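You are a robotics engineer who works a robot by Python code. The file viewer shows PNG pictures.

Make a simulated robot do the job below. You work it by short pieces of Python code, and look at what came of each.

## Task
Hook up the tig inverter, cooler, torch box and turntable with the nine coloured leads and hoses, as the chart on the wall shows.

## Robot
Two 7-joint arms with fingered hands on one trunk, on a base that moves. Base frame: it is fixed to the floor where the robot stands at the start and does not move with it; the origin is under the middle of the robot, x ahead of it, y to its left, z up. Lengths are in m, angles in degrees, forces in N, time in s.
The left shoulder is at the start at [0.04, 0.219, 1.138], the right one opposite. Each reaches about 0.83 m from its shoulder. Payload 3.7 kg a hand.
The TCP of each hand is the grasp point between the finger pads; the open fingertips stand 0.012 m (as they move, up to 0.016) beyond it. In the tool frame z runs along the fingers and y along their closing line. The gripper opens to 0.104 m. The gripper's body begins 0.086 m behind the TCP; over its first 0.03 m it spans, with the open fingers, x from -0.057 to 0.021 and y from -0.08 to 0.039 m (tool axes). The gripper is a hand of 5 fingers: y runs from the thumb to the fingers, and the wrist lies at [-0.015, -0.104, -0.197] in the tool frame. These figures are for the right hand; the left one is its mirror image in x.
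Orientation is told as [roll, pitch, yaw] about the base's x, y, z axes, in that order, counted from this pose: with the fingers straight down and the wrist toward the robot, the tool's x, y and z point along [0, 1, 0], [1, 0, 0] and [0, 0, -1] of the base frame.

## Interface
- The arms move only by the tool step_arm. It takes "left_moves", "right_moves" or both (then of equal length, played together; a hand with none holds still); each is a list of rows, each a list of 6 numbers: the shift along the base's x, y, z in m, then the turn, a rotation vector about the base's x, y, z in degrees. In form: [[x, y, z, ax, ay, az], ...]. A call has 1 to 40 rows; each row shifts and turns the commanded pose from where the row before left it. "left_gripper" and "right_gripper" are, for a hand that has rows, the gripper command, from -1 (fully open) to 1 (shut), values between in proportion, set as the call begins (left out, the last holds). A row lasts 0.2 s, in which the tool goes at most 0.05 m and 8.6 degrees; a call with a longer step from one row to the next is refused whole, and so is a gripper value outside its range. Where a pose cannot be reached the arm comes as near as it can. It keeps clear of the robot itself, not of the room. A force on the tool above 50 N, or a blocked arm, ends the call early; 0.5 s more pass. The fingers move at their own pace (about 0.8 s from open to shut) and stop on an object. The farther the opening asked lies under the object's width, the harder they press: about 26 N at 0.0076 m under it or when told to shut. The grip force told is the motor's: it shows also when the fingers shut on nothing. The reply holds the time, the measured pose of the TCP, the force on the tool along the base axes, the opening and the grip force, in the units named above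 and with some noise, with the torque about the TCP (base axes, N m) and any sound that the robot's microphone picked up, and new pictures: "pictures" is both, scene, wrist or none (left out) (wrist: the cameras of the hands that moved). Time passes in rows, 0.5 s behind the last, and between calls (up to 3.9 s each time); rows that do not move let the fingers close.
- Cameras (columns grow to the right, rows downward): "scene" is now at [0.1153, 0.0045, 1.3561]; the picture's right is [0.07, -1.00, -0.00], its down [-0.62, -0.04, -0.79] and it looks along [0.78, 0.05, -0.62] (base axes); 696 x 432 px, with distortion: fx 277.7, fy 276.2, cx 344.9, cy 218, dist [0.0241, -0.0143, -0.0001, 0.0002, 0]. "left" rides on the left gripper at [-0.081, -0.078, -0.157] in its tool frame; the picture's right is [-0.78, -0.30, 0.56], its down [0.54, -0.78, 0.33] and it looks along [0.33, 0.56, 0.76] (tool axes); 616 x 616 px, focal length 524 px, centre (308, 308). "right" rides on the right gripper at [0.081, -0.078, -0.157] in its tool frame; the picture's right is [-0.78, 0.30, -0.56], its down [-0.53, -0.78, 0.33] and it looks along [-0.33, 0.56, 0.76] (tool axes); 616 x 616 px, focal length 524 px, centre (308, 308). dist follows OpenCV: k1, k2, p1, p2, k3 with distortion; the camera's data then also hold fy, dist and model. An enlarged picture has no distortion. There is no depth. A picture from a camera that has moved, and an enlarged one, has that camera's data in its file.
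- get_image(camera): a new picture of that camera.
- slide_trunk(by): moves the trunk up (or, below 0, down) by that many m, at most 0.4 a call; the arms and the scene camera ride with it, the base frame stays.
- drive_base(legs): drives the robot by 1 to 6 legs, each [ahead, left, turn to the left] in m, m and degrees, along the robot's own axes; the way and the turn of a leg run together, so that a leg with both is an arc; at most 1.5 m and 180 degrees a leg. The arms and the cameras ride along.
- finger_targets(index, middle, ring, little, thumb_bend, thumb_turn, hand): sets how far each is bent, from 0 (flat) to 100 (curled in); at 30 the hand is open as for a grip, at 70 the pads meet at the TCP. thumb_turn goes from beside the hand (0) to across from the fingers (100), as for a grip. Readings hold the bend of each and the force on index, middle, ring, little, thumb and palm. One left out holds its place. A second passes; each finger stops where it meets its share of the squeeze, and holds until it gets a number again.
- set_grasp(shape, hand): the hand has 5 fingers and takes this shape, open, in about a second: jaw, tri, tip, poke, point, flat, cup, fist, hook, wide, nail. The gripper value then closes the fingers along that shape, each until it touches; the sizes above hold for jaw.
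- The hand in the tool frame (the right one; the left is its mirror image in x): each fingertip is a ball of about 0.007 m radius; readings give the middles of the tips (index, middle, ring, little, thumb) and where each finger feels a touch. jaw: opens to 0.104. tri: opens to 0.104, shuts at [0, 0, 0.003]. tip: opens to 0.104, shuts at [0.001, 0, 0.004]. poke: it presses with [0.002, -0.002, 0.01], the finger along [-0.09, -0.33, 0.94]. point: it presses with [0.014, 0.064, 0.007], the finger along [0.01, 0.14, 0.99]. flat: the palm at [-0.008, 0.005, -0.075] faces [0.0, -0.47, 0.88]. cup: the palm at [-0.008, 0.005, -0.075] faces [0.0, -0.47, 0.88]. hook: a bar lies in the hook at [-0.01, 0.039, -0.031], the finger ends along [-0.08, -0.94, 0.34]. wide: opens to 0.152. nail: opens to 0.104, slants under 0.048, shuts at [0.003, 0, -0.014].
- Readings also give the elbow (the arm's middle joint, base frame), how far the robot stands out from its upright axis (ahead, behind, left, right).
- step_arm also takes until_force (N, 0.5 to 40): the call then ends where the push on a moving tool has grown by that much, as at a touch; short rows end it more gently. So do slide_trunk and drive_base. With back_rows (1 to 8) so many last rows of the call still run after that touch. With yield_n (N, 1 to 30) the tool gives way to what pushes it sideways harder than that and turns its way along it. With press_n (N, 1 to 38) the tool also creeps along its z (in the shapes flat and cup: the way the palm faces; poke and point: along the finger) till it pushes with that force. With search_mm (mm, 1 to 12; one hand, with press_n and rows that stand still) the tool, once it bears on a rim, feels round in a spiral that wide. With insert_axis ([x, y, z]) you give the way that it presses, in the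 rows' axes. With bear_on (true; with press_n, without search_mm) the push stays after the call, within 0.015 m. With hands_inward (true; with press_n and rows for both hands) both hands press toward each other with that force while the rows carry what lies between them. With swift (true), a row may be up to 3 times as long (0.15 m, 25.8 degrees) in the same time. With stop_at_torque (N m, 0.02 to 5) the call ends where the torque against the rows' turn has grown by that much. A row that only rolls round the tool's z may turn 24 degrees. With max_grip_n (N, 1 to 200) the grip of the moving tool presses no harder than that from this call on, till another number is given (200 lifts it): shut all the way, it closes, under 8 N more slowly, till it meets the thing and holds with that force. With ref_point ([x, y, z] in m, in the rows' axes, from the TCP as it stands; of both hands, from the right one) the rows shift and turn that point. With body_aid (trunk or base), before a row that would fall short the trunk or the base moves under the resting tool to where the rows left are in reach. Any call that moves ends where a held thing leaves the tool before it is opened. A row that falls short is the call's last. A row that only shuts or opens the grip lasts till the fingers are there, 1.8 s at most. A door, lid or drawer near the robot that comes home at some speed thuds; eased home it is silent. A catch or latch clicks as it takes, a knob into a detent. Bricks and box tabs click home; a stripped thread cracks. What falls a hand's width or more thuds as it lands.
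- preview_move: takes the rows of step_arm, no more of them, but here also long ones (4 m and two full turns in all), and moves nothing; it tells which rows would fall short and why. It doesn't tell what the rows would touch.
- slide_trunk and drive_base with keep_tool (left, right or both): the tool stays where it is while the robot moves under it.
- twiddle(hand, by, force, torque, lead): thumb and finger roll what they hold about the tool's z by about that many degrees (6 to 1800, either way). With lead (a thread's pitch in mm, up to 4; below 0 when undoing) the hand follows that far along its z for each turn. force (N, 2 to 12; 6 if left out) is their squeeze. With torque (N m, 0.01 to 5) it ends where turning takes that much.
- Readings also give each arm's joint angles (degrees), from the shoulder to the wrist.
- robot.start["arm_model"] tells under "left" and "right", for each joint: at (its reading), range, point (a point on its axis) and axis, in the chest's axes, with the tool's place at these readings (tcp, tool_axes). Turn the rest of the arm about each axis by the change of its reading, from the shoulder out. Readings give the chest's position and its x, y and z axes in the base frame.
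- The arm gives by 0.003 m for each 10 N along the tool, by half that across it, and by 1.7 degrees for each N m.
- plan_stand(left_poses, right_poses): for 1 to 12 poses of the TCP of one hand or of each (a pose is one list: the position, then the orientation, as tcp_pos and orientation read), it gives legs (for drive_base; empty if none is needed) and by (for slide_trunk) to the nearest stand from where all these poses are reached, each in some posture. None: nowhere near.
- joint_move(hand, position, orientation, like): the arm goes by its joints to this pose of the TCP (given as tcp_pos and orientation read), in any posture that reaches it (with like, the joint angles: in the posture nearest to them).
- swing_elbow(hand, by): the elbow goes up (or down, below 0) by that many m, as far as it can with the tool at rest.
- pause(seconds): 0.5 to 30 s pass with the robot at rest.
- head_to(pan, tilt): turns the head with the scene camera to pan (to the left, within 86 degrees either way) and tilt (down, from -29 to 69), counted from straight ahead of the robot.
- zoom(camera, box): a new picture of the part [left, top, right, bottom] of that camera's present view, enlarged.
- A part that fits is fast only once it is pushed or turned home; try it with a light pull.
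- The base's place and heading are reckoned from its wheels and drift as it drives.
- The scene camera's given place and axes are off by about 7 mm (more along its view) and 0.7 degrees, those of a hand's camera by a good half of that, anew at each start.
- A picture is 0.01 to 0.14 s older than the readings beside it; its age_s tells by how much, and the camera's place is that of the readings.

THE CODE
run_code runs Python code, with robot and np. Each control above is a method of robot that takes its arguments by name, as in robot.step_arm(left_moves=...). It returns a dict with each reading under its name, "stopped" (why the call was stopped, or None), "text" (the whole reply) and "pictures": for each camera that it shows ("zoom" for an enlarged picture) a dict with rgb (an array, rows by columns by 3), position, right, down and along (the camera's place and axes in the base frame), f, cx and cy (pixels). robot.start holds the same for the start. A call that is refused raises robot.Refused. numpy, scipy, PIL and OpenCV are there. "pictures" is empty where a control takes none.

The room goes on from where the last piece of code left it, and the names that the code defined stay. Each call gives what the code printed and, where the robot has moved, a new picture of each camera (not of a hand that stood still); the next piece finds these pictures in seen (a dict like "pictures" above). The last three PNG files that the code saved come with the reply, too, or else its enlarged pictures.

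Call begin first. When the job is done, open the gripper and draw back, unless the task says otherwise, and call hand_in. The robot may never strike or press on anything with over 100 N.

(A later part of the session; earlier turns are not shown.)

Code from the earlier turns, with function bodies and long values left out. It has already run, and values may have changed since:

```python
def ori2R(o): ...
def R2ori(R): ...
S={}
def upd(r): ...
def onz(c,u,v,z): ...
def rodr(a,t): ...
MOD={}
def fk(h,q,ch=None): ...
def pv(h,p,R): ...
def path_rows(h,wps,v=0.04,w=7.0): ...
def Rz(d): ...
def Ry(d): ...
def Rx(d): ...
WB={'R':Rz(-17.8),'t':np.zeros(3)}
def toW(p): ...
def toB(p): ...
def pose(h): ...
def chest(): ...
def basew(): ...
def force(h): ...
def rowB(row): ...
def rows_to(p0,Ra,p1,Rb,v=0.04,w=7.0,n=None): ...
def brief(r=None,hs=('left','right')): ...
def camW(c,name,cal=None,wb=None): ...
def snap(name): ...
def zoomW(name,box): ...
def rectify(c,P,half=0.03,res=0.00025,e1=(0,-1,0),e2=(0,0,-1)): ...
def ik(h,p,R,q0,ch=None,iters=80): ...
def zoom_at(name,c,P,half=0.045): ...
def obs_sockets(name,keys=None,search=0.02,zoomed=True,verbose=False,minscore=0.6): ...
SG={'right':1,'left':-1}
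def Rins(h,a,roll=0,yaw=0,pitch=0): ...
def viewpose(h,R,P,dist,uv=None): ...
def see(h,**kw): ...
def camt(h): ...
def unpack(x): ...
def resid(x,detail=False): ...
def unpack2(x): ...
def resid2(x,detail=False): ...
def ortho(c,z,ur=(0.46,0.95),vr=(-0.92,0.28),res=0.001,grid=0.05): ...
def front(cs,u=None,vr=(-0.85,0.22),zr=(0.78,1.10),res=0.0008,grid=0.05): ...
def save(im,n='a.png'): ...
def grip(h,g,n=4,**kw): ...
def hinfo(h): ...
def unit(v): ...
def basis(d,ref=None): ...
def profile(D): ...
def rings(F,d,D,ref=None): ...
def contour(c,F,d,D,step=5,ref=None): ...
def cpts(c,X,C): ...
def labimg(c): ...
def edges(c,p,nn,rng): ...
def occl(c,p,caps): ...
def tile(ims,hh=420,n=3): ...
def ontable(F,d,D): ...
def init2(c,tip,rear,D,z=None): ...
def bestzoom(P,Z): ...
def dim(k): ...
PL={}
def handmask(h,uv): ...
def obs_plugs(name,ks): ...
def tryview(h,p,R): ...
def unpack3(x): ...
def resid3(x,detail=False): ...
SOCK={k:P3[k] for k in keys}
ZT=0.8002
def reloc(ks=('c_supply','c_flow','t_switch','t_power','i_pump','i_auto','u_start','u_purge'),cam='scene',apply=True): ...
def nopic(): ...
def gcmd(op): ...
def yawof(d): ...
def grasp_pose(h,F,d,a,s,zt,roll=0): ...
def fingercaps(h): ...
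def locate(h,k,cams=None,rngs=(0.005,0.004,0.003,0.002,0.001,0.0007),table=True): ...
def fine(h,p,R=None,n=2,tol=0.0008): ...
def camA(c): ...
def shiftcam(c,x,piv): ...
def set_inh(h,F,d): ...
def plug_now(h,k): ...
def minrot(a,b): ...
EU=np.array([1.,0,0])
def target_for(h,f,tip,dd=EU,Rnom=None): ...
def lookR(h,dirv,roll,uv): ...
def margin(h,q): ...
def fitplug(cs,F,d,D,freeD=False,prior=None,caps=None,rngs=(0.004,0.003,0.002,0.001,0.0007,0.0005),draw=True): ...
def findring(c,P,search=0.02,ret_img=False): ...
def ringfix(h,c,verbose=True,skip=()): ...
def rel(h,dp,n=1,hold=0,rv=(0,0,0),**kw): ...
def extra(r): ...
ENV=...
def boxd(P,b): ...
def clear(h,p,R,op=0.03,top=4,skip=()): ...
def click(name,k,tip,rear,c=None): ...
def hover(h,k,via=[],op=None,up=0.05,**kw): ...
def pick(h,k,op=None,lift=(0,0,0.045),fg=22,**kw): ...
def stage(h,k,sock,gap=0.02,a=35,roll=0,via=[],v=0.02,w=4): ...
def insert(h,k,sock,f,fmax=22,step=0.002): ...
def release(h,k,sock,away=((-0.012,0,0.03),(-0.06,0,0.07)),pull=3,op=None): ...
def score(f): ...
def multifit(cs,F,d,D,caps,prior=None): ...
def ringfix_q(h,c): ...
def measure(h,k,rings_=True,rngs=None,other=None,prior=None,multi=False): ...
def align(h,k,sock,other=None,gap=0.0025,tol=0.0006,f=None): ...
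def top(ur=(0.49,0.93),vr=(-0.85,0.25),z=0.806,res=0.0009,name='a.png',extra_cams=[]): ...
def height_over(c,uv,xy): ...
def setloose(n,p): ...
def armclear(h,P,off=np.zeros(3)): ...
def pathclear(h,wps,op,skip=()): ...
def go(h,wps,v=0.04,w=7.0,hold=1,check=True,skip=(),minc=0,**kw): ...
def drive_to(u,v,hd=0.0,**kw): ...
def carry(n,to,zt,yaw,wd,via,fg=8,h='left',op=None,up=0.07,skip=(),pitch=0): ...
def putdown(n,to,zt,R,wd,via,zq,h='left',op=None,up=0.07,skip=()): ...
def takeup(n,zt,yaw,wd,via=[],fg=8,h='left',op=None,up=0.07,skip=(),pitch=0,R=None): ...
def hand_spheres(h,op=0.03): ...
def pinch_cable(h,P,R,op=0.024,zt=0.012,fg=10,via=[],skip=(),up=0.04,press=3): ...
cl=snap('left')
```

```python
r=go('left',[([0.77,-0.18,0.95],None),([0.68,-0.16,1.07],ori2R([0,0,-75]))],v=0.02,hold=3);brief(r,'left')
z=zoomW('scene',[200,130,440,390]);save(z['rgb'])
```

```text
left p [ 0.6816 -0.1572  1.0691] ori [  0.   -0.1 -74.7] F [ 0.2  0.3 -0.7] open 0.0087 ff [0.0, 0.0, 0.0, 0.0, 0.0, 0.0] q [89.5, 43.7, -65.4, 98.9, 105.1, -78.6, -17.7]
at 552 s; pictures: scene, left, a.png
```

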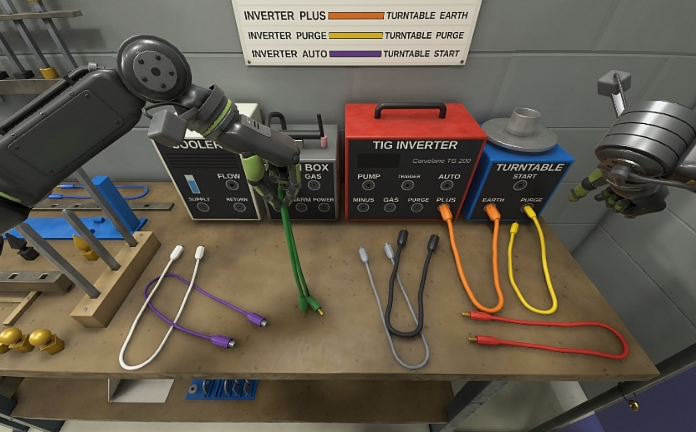

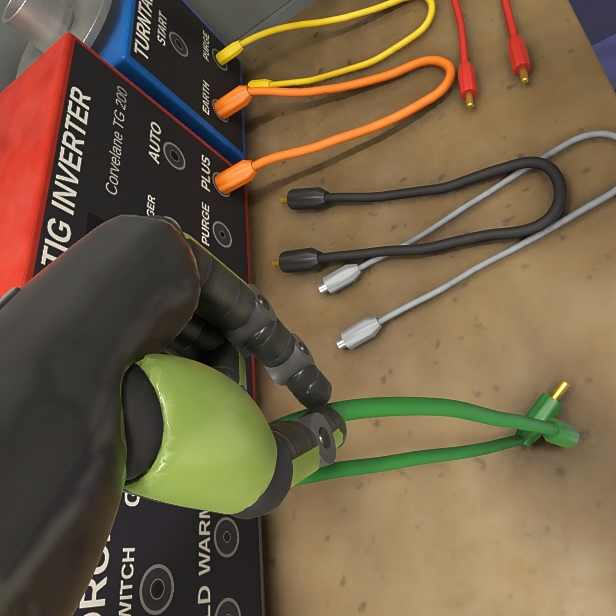

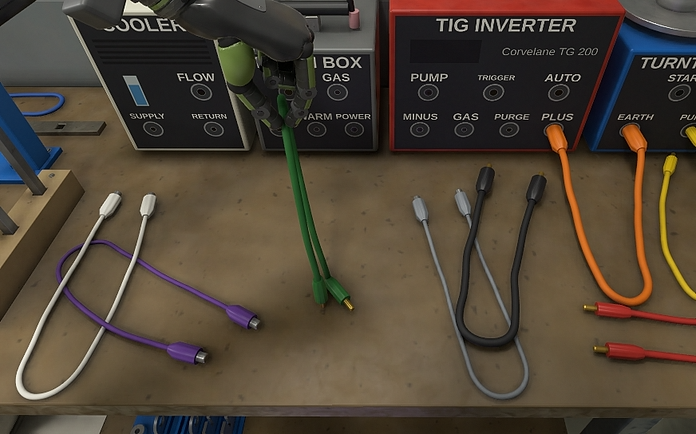

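```python
def lay(h,end,dirv,R,L=0.25,zend=0.835,ztop=None,v=0.02,pre=[],op=0.03):
    dirv=unit([dirv[0],dirv[1],0]);end=np.array([end[0],end[1],0.]);ztop=ztop or ZT+L+0.075
    P=lambda back,z:(end-dirv*back+[0,0,z],R)
    go(h,pre+[P(L*0.80,ztop)],v=v,hold=5)
    go(h,[P(L*0.76,ZT+L*1.05),P(L*0.5,ZT+L*0.82),P(L*0.22,ZT+L*0.5),P(0.015,zend+0.025),P(0,zend)],v=0.015,hold=2)
    grip(h,gcmd(op),3)
    go(h,[P(0.01,zend+0.06)],v=0.02)
lay('left',(0.815,0.055),(0.66,0.75),ori2R([0,0,-41]),pre=[([0.70,-0.15,1.13],None)])
r=go('left',[([0.72,0.05,1.0],ori2R([0,-10,-41]))]);brief(r,'left')
nopic()
```

```text
left p [0.7169 0.0502 0.9981] ori [ -0.1  -9.9 -41.5] F [ 0.4 -0.6 -0.1] open 0.031 ff [0.0, 0.0, 0.0, 0.0, 0.1, 0.1] q [74.4, 75.6, -65.5, 101.4, 102.9, -54.9, -20.1]
at 566 s; pictures: scene, left, a.png
```

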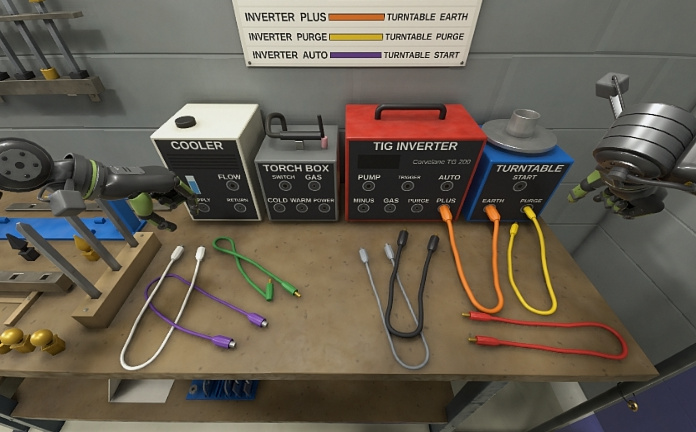

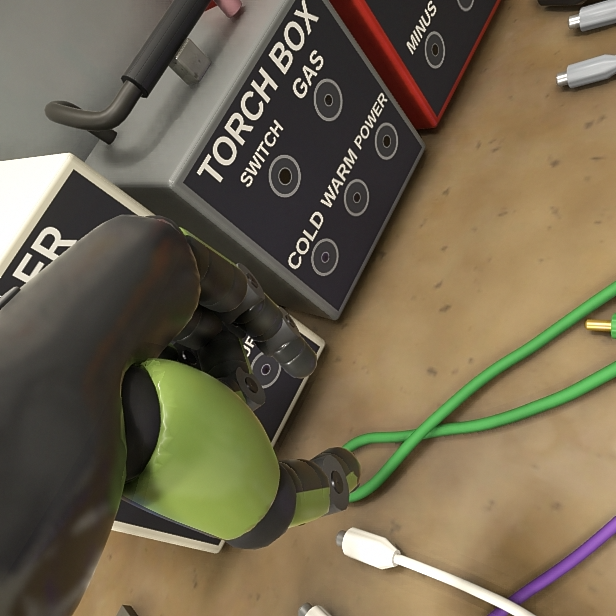

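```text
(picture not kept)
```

```python
r=go('right',[([0.62,-0.58,1.08],ori2R([0,-10,0]))],right_gripper=0.7);print(toW(S['right_elbow']))
r=go('left',[([0.72,-0.12,1.0],ori2R([0,-10,0]))])
upd(robot.set_grasp(shape='tri',hand='left'))
drive_to(0.225,-0.39,0.0);reloc(ks=('c_supply','c_flow','i_trigger','i_auto','u_start','i_purge'));print(toW(S['right_elbow']),S['stands out'])
h='left';k='black1';sock='t_power'
PL['black1']=(np.array([0.872,-0.425,0.8123]),unit([0.95,-0.30,0]))
f=hover(h,k,via=[([0.76,-0.36,0.93],Rins(h,35,0,-15))],zt=0.016);save(f['ims'][0]);brief(None,h)
```

```text
[ 0.2918 -0.8026  1.166 ]
STOPPED stopped in leg 1: the robot was blocked (the scanner: something stands in an arm's way); the commanded pose is now the measured one
reloc 4 shift mm [ 0.3 -1. ] deg -0.01 res mm [0.02 0.06 0.03 0.06] base [ 0.222 -0.336 -0.06 ]
[ 0.2971 -0.8732  1.1622] [0.578, 0.357, 0.501, 0.602]
clear [(0, 'mid', 'table'), (6, 'thumb', 'table'), (10, 'idx', 'table'), (14, 'mid1', 'table')]
  note: ['stops so far: 1']
locate black1 [ 0.8712 -0.425   0.8126] yaw -14.9 pitch -1.4 moved [-0.8  0.   0.3] [(54, 156, 0.64)]
left p [ 0.8463 -0.4167  0.8661] ori [-35.1  -0.3  72.7] F [-0.2 -0.5 -0.4] open 0.0361 ff [0.0, 0.0, 0.1, 0.0, 0.1, 0.1] q [75.5, -16.1, -91.9, 47.3, 29.9, -92.2, 151.8]
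at 584 s; pictures: scene, right, left, a.png
```

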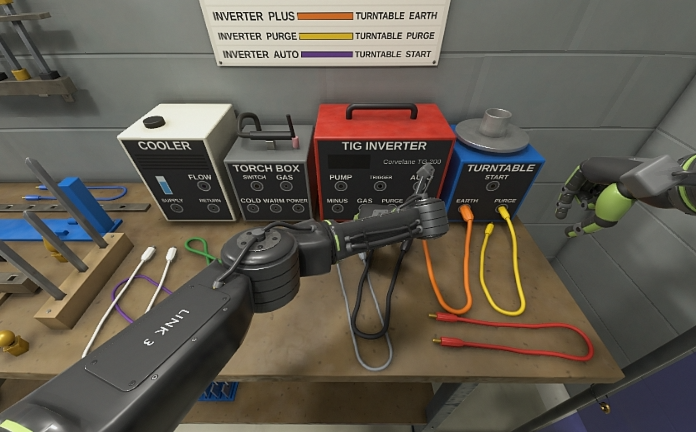

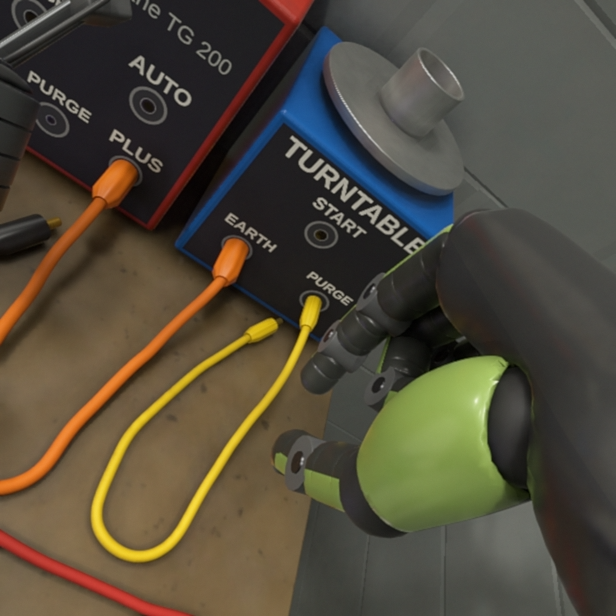

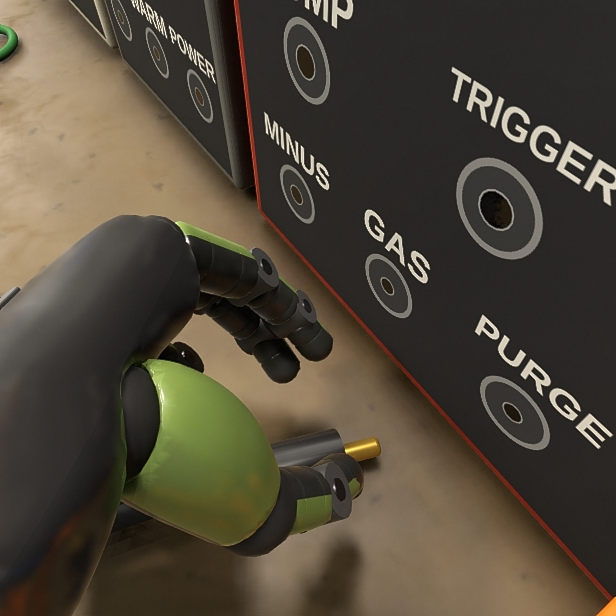

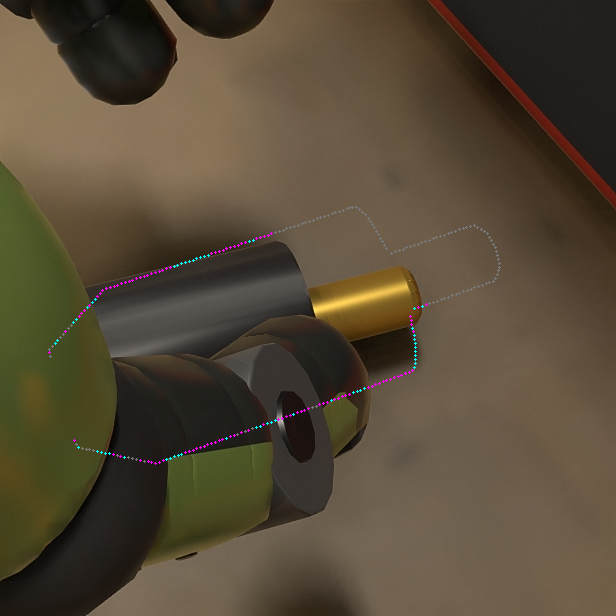

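```python
ENV['curtain']=([-1,-1.3,0],[1.0,-1.0,2])
def clicktip(name,k,tip,yaw=None,c=None):
    c=c or camW(seen[name],name);D=dim(k);d=PL[k][1] if yaw is None else Rz(yaw)@EU;d=unit(d*[1,1,0]);T=onz(c,*tip,ZT+D[0]);PL[k]=(T-d*(D[5]-0.001),d)
clicktip('left',k,(380,446),-18)
F,d=PL[k];p,R=grasp_pose(h,F,d,35,0.027,0.016);go(h,[(p+[-0.01,-0.015,0.045],R)]);upd(robot.pause(seconds=0.5))
f=locate(h,k);save(f['ims'][0])
```

```text
note: ['stops so far: 1']
locate black1 [ 0.859  -0.423   0.8122] yaw -19.0 pitch -3.2 moved [-0.1  0.7 -0.1] [(249, 264, 0.3)]
at 586 s; pictures: scene, left, a.png
```

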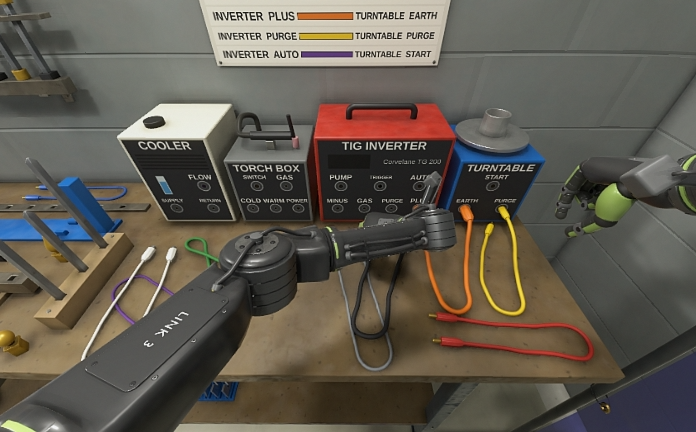

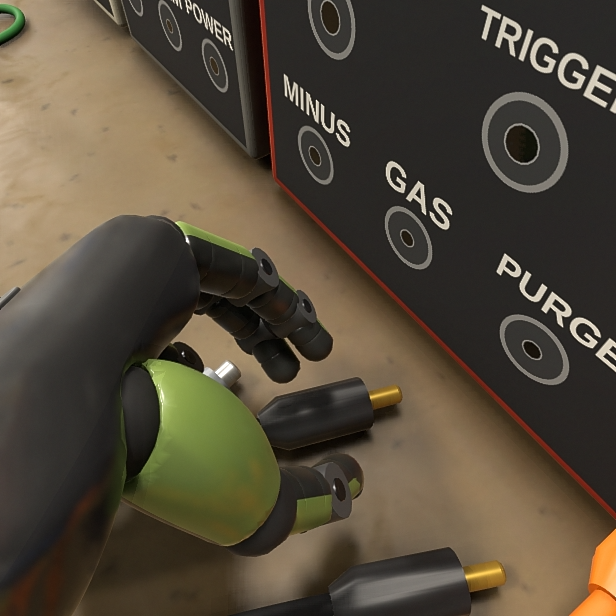

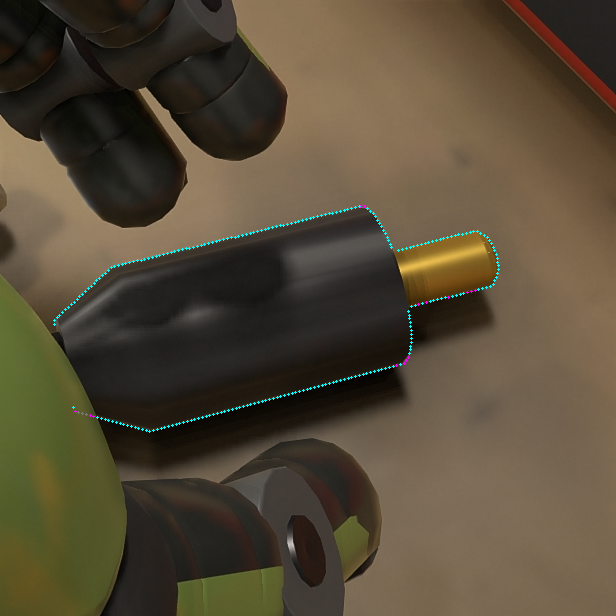

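```python
def extra(r):
    known=('left_','right_','clock','trunk travel','robot x','stands out','chest','head pan','right joints','left joints','stops so far','stopped in row')
    return [l for l in r['text'].split('\n') if not l.startswith(known)]
f=pick(h,k,lift=(-0.015,0,0.05),fg=28,zt=0.016)
p,R=pose(h)
stage(h,k,sock,via=[([0.83,-0.30,0.90],Rins(h,35))]);brief(None,h)
P_=SOCK[sock]-0.03*EU
for roll in (-60,-30,0):
    R=lookR('right',[0.35,0.9,-0.3],roll,(216,130));p=viewpose('right',R,P_,0.44,(216,130));print(roll,p,R2ori(R),clear('right',p,R,0.016,2),ik('right',p,R,S['right_joint angles']))
nopic()
```

```text
at [-1.7  2.2  1.5] [-0.2 -0.2  0.5] [0.0, 0.0, 0.0, 0.0, 0.0, 0.1]
shut 0.016 [8.1, 8.2, 0.0, 0.1, 15.6, 0.1] [-0.7 -0.9  2.1] []
lifted 0.0154 [10.8, 12.6, 0.0, 0.0, 21.0, 0.1] [ 0.1 -0.3 -0.8] []
  tip [ 0.8591 -0.4289  0.8594] yaw -19.3 pitch -4.4 | toolF [-17.2  -1.4  20.3] a 39.2 dy -0.00 [(129, 134, 0.28)]
clear at seat [(7, 'idx', 'torch'), (13, 'thumb', 'torch'), (17, 'idx1', 'torch'), (20, 'mid', 'torch')]
[] [71.4, 14.7, -87.1, 77.0, 24.5, -104.1, 162.7] 0.0154
left p [ 0.8446 -0.2028  0.8661] ori [-39.2  -0.1  90.1] F [ 0.  -1.2 -0.9] open 0.0154 ff [10.9, 12.4, 0.1, 0.0, 21.2, 0.0] q [71.4, 14.7, -87.1, 77.0, 24.5, -104.1, 162.7]
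-60 [ 0.8701 -0.4915  0.916 ] [-21.1018 -23.9734  85.0238] [(6, 'little', 'inv'), (13, 'kn4', 'inv')] (array([ 102.2719,   27.5628, -145.5861,   56.8156, -145.9797,  -48.2143, -131.8344]), 0.0)
-30 [ 0.8409 -0.4939  0.8746] [ 10.4918 -26.4644  62.1835] [(10, 'kn4', 'inv'), (15, 'little', 'inv')] (array([  94.1917,   26.4784, -144.8327,   48.3094, -146.9524,  -56.4892, -104.0179]), 0.0)
0 [ 0.7968 -0.4846  0.8512] [ 40.104  -17.9722  41.6463] [(-11, 'little', 'i_plus'), (-1, 'kn4', 'i_plus')] (array([  54.0899,   51.7189,  -64.5801,   90.0013,  -84.0203,   35.8215, -171.    ]), 0.14315420736134704)
at 598 s; pictures: scene, left, a.png
```

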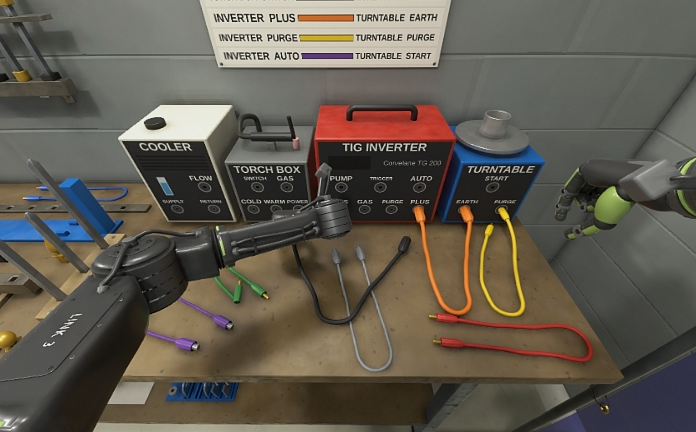

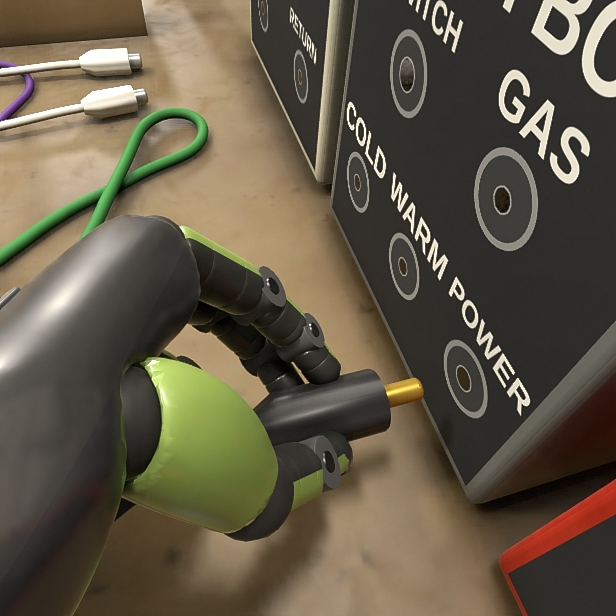

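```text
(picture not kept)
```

```python
OTH={'left':'right','right':'left'}
def spheresW(h,p=None,R=None,op=0.02):
    if p is None:p,R=pose(h)
    L=hand_spheres(h,op);return np.array([p+R@c for n,c,r_ in L]),np.array([r_ for n,c,r_ in L])
def viewer_cands(h,P_):
    s=SG[h];out=[];Q,rq=spheresW(OTH[h]);q0=np.array(S[h+'_joint angles'])
    for fx in(0.35,0.5):
      for fz in(-0.25,-0.38):
        for dist in(0.40,0.47,0.54):
          for roll in(-60,-40,-20,0):
            for uv in((216,110),(150,230)):
                uv_=uv if h=='right' else (616-uv[0],uv[1])
                R=lookR(h,[fx,0.9*s,fz],roll*s,uv_);p=viewpose(h,R,P_,dist,uv_)
                C,rc=spheresW(h,p,R)
                if (C[:,2]-rc).min()<0.875:continue
                dd=(np.linalg.norm(C[:,None]-Q[None],axis=2)-rc[:,None]-rq[None]).min()
                if dd<0.06:continue
                c_=clear(h,p,R,0.02,1)[0][0]
                if c_<35:continue
                out.append((dist+abs(fz)*0.3+fx*0.2-min(c_,60)*0.001,p,R))
    out.sort(key=lambda x:x[0]);return out
def goview(h,P_,via=[]):
    n=0
    for sc_,p,R in viewer_cands(h,P_):
        q,e=ik(h,p,R,S[h+'_joint angles'])
        if e>0 or margin(h,q)<4 or q[3]<40:continue
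        n+=1
        if n>12:break
        try:
            go(h,via+[(p+[-0.03,0,0.06],R),(p,R)],minc=15,**{h+'_gripper':0.8});print('viewer',p,R2ori(R).round(0),S[h+'_joint angles']);return True
        except RuntimeError as ex: last=str(ex)[:150]
    print('no viewer',n,last if n else '');return False
def plug_in(h,k,sock,other=None,away=((-0.012,0,0.03),(-0.08,0,0.08))):
    f=align(h,k,sock,other);e=f['tip']-SOCK[sock];save(np.hstack(f['ims']))
    if np.hypot(e[1],e[2])>0.0011: print('not aligned');return False
    if insert(h,k,sock,f): release(h,k,sock,away=away);return True
    return False
if goview('right',P_): plug_in(h,k,sock,'right')
```

```text
viewer [ 0.8449 -0.4349  0.9194] [-25. -39.  84.] [93.5, 36.8, -126.7, 72.7, -137.3, -36.8, -150.3]
  tip [ 0.8916 -0.2032  0.86  ] yaw 0.9 pitch -0.5 | toolF [-18.4  -0.9  22.7] a 39.7 dy 0.01 [(129, 136, 0.27), (154, 182, 0.18)]
  tip [ 0.9063 -0.2045  0.8601] yaw 0.0 pitch -0.2 | toolF [-17.9   0.4  22.1] a 39.8 dy 0.01 [(122, 134, 0.26), (146, 173, 0.19)]
err mm [-4.5 -0.3 -0.2]
  tip [ 0.9097 -0.2053  0.86  ] yaw -0.9 pitch -0.5 | toolF [-18.9  -0.5  20.1] a 40.1 dy -0.00 [(134, 140, 0.27), (137, 169, 0.25)]
err mm [-1.1 -1.1 -0.4]
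  tip [ 0.9107 -0.2035  0.8611] yaw -0.0 pitch -0.7 | toolF [-17.9   0.2  21.1] a 40.3 dy 0.01 [(124, 139, 0.27), (158, 174, 0.24)]
err mm [-0.1  0.6  0.8]
  tip [ 0.9093 -0.2045  0.8601] yaw 0.1 pitch -0.9 | toolF [-17.8  -0.6  22.3] a 40.6 dy 0.01 [(131, 139, 0.27), (160, 191, 0.25)]
err mm [-1.5 -0.4 -0.2]
0.2:-1,-1,-1 -0.5:-4,0,-1 0.7:-7,2,0 2.1:-11,1,1
snapped False 0.0143 [10.9, 16.8, 0.0, 0.1, 23.8, 0.0]
at 612 s; pictures: scene, right, left, a.png
```

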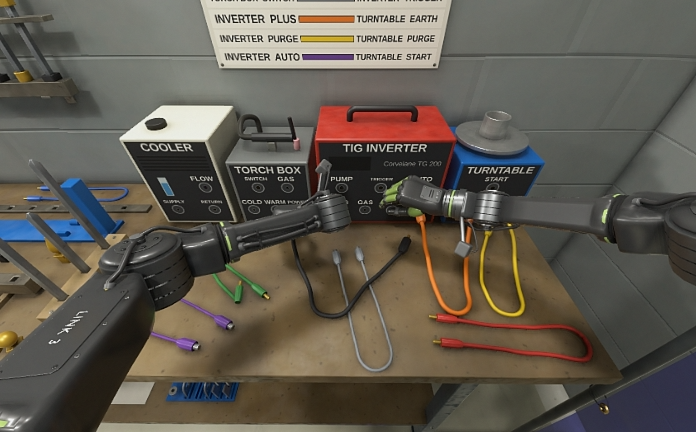

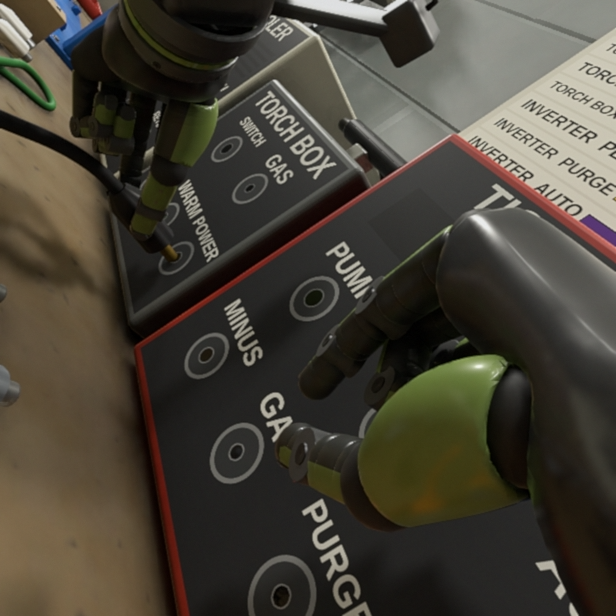

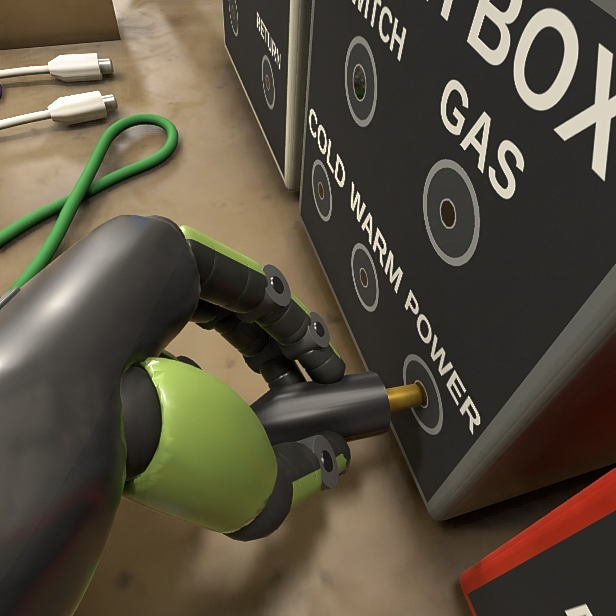

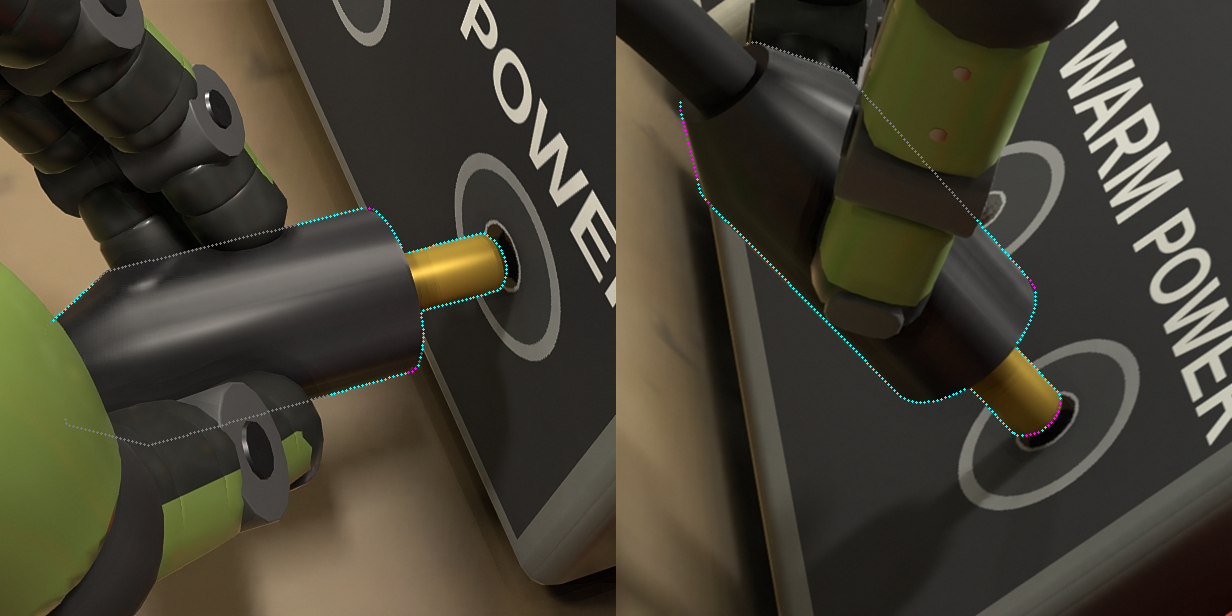

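```python
rel(h,[-0.006,0,0],2,2);print(force(h));p0=pose(h)[0]
def search(h,press=10,mm=3,n=3):
    p0=pose(h)[0]
    r=upd(robot.step_arm(**{h+'_moves':[[0]*6]*n},press_n=press,search_mm=mm,insert_axis=[float(x) for x in WB['R'].T@EU]))
    print('search',((pose(h)[0]-p0)*1000).round(1),force(h).round(1),[l for l in r['text'].split('\n') if not l.startswith(('left_','right_','clock','trunk travel','robot x','stands out','chest','head pan','right joints','left joints','stops so'))]);return r
r=search(h,16,3)
f=measure(h,k,other='right');print('err mm',((f['tip']-SOCK[sock])*1000).round(1));save(np.hstack([c['rgb'] for c in f['cs']]))
```

```text
[-0.1273  0.2526 -0.1   ]
search [15.7 -3.7  1.6] [-7.7  1.3 -0.3] ['the left tool went since the first touch: [0.0146, 0.0024, 0.0012]', 'stopped in row 3 (left hand): it sank and bears again, or is held from two sides; the commanded pose is now the measured one']
  tip [ 0.9247 -0.2032  0.8601] yaw 1.8 pitch -2.2 | toolF [-17.    1.1  21.8] a 41.9 dy 0.02 [(82, 120, 0.2), (116, 132, 0.34)]
err mm [13.9  0.9 -0.3]
at 619 s; pictures: scene, left, a.png
```

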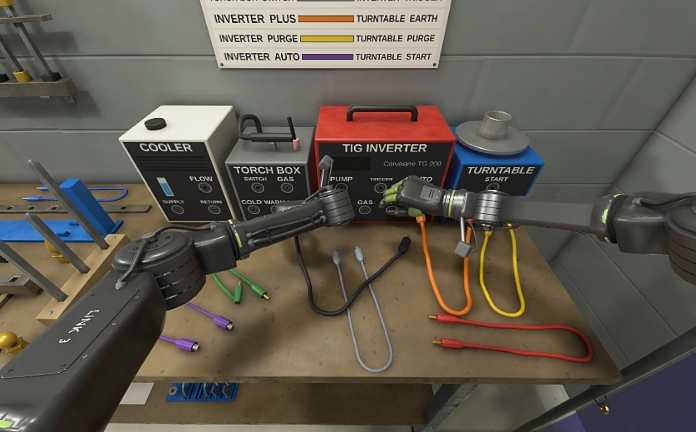

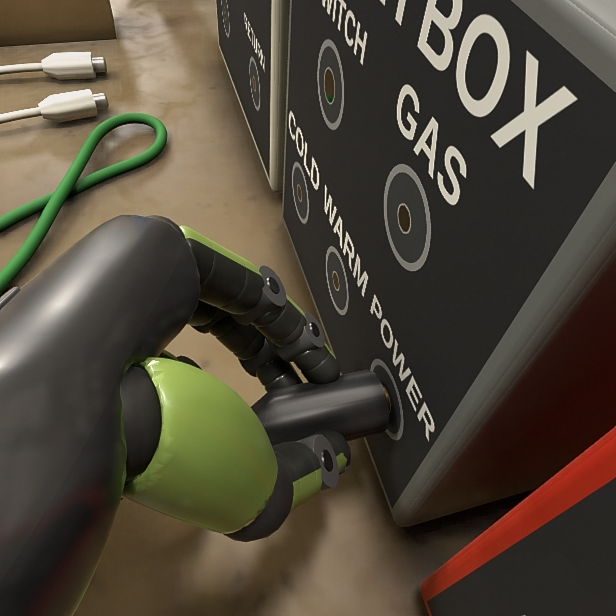

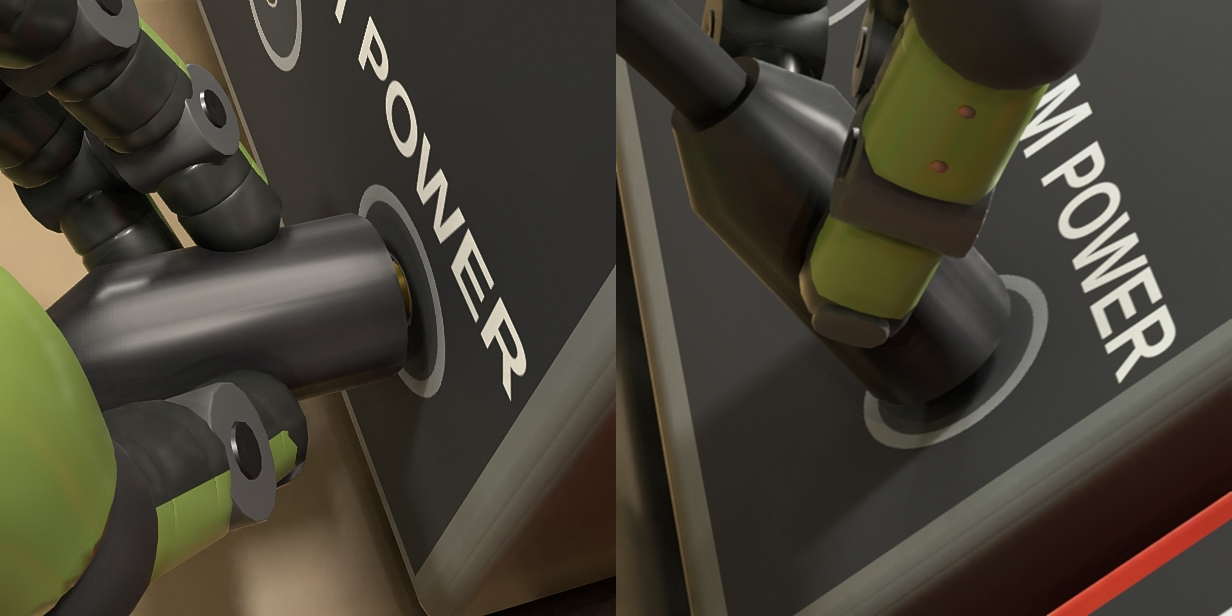

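```python
def pushhome(h,k,snapped=False,fmax=24,step=0.002):
    p0=pose(h)[0];after=0;log=[]
    for i in range(20):
        r=rel(h,[step,0,0],1,2);dep=(pose(h)[0]-p0)[0];Fo=force(h);ex=extra(r)
        log.append('%.1f:%.0f,%.0f,%.0f%s'%(dep*1000,*Fo,ex if ex else ''))
        if any('snap' in x or 'click' in x for x in ex):snapped=True
        if snapped:after+=1
        if r['stopped'] or Fo[0]<-fmax or (after>=3 and Fo[0]<-14) or after>=6 or dep>dim(k)[5]+0.005:break
    print(' '.join(log));print('snapped',snapped,S[h+'_opening'],S[h+'_finger forces']);return snapped
def plug_in(h,k,sock,other=None,away=((-0.012,0,0.03),(-0.08,0,0.08))):
    f=measure(h,k,other=other,multi=True)
    p,R=target_for(h,f,SOCK[sock]-0.004*EU);go(h,[(p,R)],v=0.006,w=1.5,hold=2,check=False)
    for i in range(3):
        f=measure(h,k,other=other);e=f['tip']-SOCK[sock];print('err mm',(e*1000).round(1))
        if np.hypot(e[1],e[2])<0.0009:break
        rel(h,[min(0.002,-0.002-e[0]),-e[1],-e[2]],1,2)
    save(np.hstack(f['ims']))
    if np.hypot(e[1],e[2])>0.002: print('not aligned');return False
    pa=pose(h)[0];r=search(h,14,3);sn=any('snap' in x for x in extra(r));dep=(pose(h)[0]-pa)[0]+e[0]
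    if dep<0.004 and not sn: print('not in',dep);return False
    if pushhome(h,k,sn): release(h,k,sock,away=away);return True
    return False
if pushhome(h,k): release(h,k,sock,away=((-0.012,0,0.03),(-0.08,0,0.08)))
go('right',[([0.74,-0.56,1.03],ori2R([0,-20,40])),([0.66,-0.58,1.05],ori2R([0,-10,0]))])
go('left',[([0.72,-0.10,1.0],ori2R([0,-15,20]))])
im=top(vr=(-0.65,0.0),res=0.0007)
```

```text
0.3:-11,1,-0 0.6:-13,0,0 4.8:-12,1,0['heard: snap'] 5.3:-14,0,1 6.0:-16,1,2
snapped True 0.0152 [13.7, 15.0, 0.0, 0.0, 24.1, 0.1]
pull -0.5:-7.8 -0.9:-1.6 -1.0:-0.8 -2.7:0.1 -3.2:4.3
released [ 0.2 -0.1 -0.3] []
Traceback (most recent call last):
  File "code79", line 25, in <module>
    go('right',[([0.74,-0.56,1.03],ori2R([0,-20,40])),([0.66,-0.58,1.05],ori2R([0,-10,0]))])
    ~~^^^^^^^^^^^^^^^^^^^^^^^^^^^^^^^^^^^^^^^^^^^^^^^^^^^^^^^^^^^^^^^^^^^^^^^^^^^^^^^^^^^^^^
  File "code62", line 36, in go
    if not t.startswith('every row'): raise RuntimeError(t.split('\n')[0])
                                      ^^^^^^^^^^^^^^^^^^^^^^^^^^^^^^^^^^^^
RuntimeError: right hand would fall short: row 5, 6, 7, 8, 9 (row 5: joint 3, 5 at its end (1 is at the shoulder); short by 0.019 m and 4.0 degrees; another posture of the arm reaches the last pose; with body_aid the robot looks for a place from which the rows are in reach)
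at 632 s; pictures: scene, left
```

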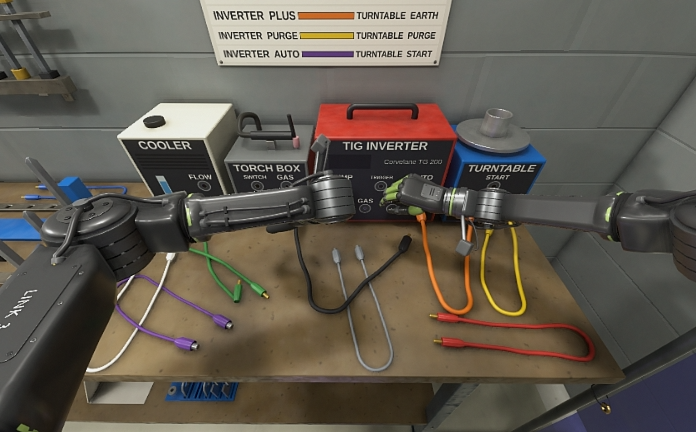

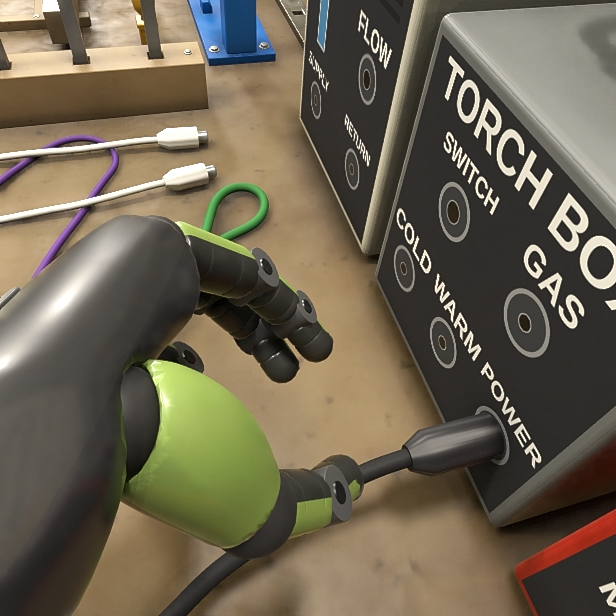

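```python
rng_=np.random.default_rng(0)
def postures(h,p,R,n=40,ch=None):
    m=MOD[h]['rng'];out=[]
    for i in range(n):
        q,e=ik(h,p,R,rng_.uniform(m[:,0]*0.8,m[:,1]*0.8),ch,iters=50)
        if e==0: out.append(q)
    return out
def pcost(h,q):
    P=fk(h,q)[2];m=MOD[h]['rng'];x=(q-m.mean(1))/((m[:,1]-m[:,0])/2)
    bv=basew()[1];el=P[3];out=-SG[h]*(el[1]-bv)
    return (x**4).sum()+max(0,80-armclear(h,P)[0])*0.03+max(0,0.25-out)*15+max(0,out-0.5)*10+max(0,el[2]-1.15)*3
def jmove(h,p,R,like=None):
    if like is None:
        qs=postures(h,p,R);like=min(qs,key=lambda q:pcost(h,q)+0.002*np.abs(q-S[h+'_joint angles']).sum())
    r=upd(robot.joint_move(hand=h,position=[float(x) for x in toB(p)],orientation=[float(x) for x in R2ori(WB['R'].T@R)],like=[float(x) for x in like]))
    print('jmove',h,S[h+'_joint angles'],extra(r),r['stopped']);return r
def tryall(h,opts,**kw):
    errs=[]
    for wps in opts:
        try: return go(h,wps,**kw)
        except RuntimeError as ex: errs.append(str(ex)[:130])
    raise RuntimeError(' || '.join(errs))
go('left',[([0.72,-0.10,1.0],ori2R([0,-15,20]))])
p,R=pose('right')
tryall('right',[[([0.76,-0.46,1.05],R),([0.68,-0.55,1.08],ori2R([0,-25,30]))],[([0.76,-0.46,1.05],R)]]);brief(None,'right')
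for q in sorted(postures('right',[0.66,-0.55,1.05],Rins('right',35)),key=lambda q:pcost('right',q))[:4]:print(q.round(0),round(pcost('right',q),2),fk('right',q)[2][3])
im=top(vr=(-0.65,0.0),res=0.0007)
```

```text
right p [ 0.7599 -0.4596  1.0509] ori [-25.4 -38.9  83.6] F [0.1 0.5 1.1] open 0.0105 ff [0.0, 0.1, 0.1, 0.1, 0.0, 0.0] q [122.7, 53.7, -135.9, 102.4, -144.5, -26.4, -137.0]
[ 119.   37. -107.  129. -104.  114.    5.] 2.23 [ 0.4944 -0.7299  1.2636]
[ 119.   37. -107.  129. -104.  114.    4.] 2.23 [ 0.4949 -0.7302  1.2621]
[ 119.   37. -107.  129. -104.  114.    4.] 2.23 [ 0.4946 -0.73    1.2629]
[ -52.  146.   63.  129. -100.  105.    6.] 3.25 [ 0.4803 -0.7169  1.3008]
at 638 s; pictures: scene, right, left, a.png
```

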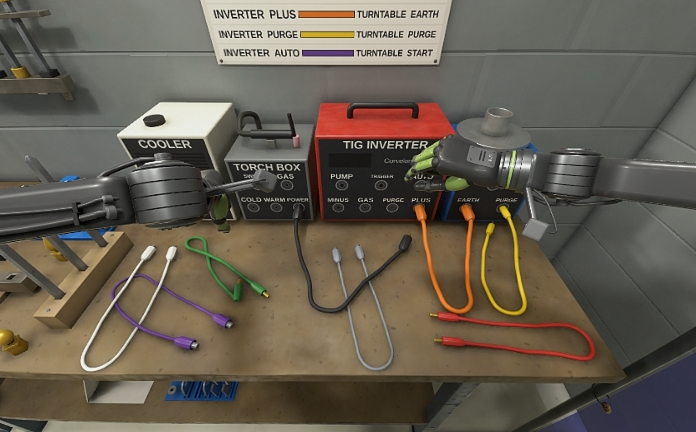

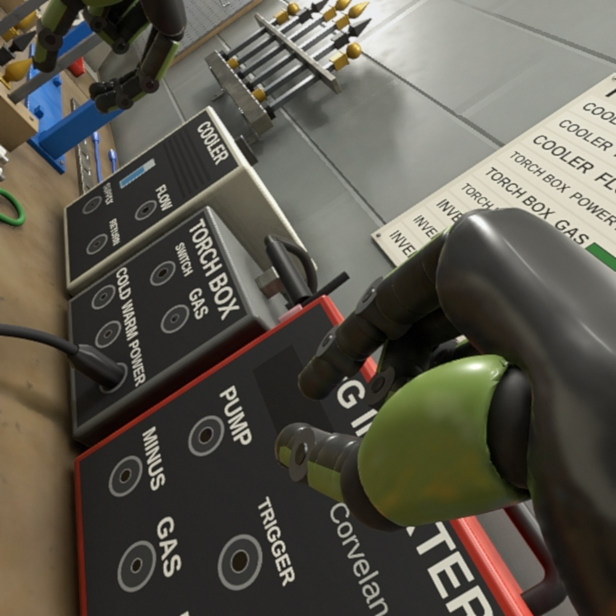

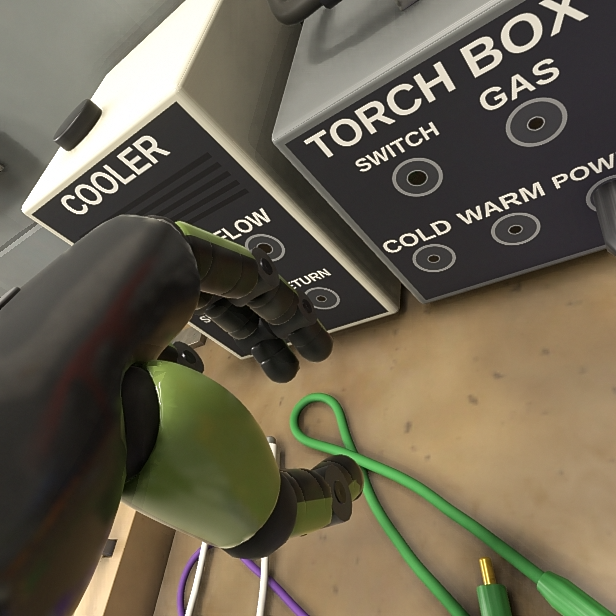

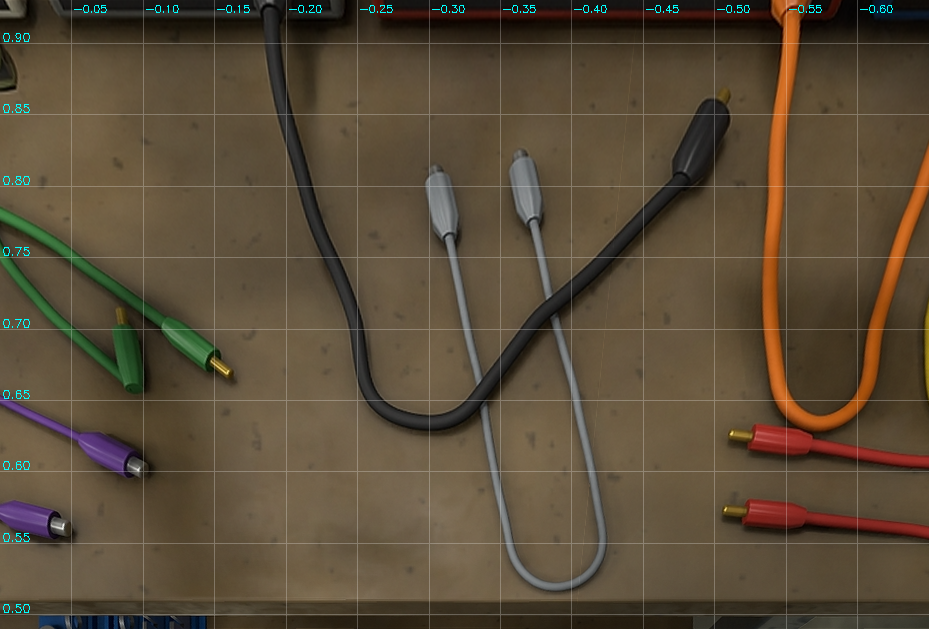

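```python
def jpath_clear(h,q1,op=0.04):
    q0=np.array(S[h+'_joint angles']);worst=(999,);Q,rq=spheresW(OTH[h])
    for t in np.linspace(0,1,16):
        p,R,P=fk(h,q0+(q1-q0)*t);C,rc=spheresW(h,p,R)
        dd=round((np.linalg.norm(C[:,None]-Q[None],axis=2)-rc[:,None]-rq[None]).min()*1000)
        for c_ in(clear(h,p,R,op,1)[0],armclear(h,P),(dd,'hand','other'),(round((P[3][1]+0.99-0.06)*1000),'elbow','curtain')):
            if c_[0]<worst[0]:worst=c_
    return worst
def jmove(h,p,R,like=None,minc=45):
    q0=np.array(S[h+'_joint angles'])
    if like is None:
        qs=sorted(postures(h,p,R)+[ik(h,p,R,q0)[0]]*(ik(h,p,R,q0)[1]==0),key=lambda q:pcost(h,q)+0.004*np.abs(q-q0).sum())
    else: qs=[ik(h,p,R,like)[0]]
    for q in qs[:8]:
        c_=jpath_clear(h,q)
        if c_[0]>=minc:break
    else: raise RuntimeError('joint path %s'%(c_,))
    r=upd(robot.joint_move(hand=h,position=[float(x) for x in toB(p)],orientation=[float(x) for x in R2ori(WB['R'].T@R)],like=[float(x) for x in q]))
    print('jmove',h,q.round(0),S[h+'_joint angles'],c_,extra(r),r['stopped']);return r
h='right';k='black2';sock='i_minus'
jmove(h,[0.74,-0.48,1.02],Rins(h,35,0,-20))
upd(robot.set_grasp(shape='tri',hand=h))
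PL[k]=(np.array([0.845,-0.499,0.8123]),Rz(-27)@EU)
go(h,[([0.78,-0.46,0.90],Rins(h,35,0,-25))],right_gripper=gcmd(0.036));upd(robot.pause(seconds=0.5))
f=locate(h,k,rngs=(0.008,0.006,0.004,0.003,0.002,0.001,0.0007));save(f['ims'][0])
```

```text
Traceback (most recent call last):
  File "code81", line 22, in <module>
    jmove(h,[0.74,-0.48,1.02],Rins(h,35,0,-20))
    ~~~~~^^^^^^^^^^^^^^^^^^^^^^^^^^^^^^^^^^^^^^
  File "code81", line 18, in jmove
    else: raise RuntimeError('joint path %s'%(c_,))
          ^^^^^^^^^^^^^^^^^^^^^^^^^^^^^^^^^^^^^^^^^
RuntimeError: joint path (26, 'hand', 'other')
at 638 s; pictures: none, as the robot has not moved
```

```python
go('left',[([0.70,0.03,1.02],ori2R([0,-15,0]))])
for p_ in([0.72,-0.58,1.05],[0.68,-0.55,1.08],[0.74,-0.48,1.02]):
    q=ik(h,p_,Rins(h,35,0,-20),[110,40,-120,110,-115,90,-10])[0];print(p_,q.round(0),jpath_clear(h,q))
jmove(h,[0.72,-0.58,1.05],Rins(h,35,0,-20),like=[110,40,-120,110,-115,90,-10])
upd(robot.set_grasp(shape='tri',hand=h))
PL[k]=(np.array([0.845,-0.499,0.8123]),Rz(-27)@EU)
go(h,[([0.78,-0.46,0.90],Rins(h,35,0,-25))],right_gripper=gcmd(0.036));upd(robot.pause(seconds=0.5))
f=locate(h,k,rngs=(0.008,0.006,0.004,0.003,0.002,0.001,0.0007));save(f['ims'][0])
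```

```text
[0.72, -0.58, 1.05] [ 119.   30. -114.  106. -100.  114.    7.] (39, 'idx2', 'inv')
[0.68, -0.55, 1.08] [ 127.   26. -115.  111.  -88.  114.   13.] (55, 'idx2', 'inv')
[0.74, -0.48, 1.02] [ 112.   12. -112.   92.  -96.  114.   12.] (18, 'idx2', 'inv')
Traceback (most recent call last):
  File "code82", line 5, in <module>
    jmove(h,[0.72,-0.58,1.05],Rins(h,35,0,-20),like=[110,40,-120,110,-115,90,-10])
    ~~~~~^^^^^^^^^^^^^^^^^^^^^^^^^^^^^^^^^^^^^^^^^^^^^^^^^^^^^^^^^^^^^^^^^^^^^^^^^
  File "code81", line 18, in jmove
    else: raise RuntimeError('joint path %s'%(c_,))
          ^^^^^^^^^^^^^^^^^^^^^^^^^^^^^^^^^^^^^^^^^
RuntimeError: joint path (39, 'idx2', 'inv')
at 639 s; pictures: scene, left
```

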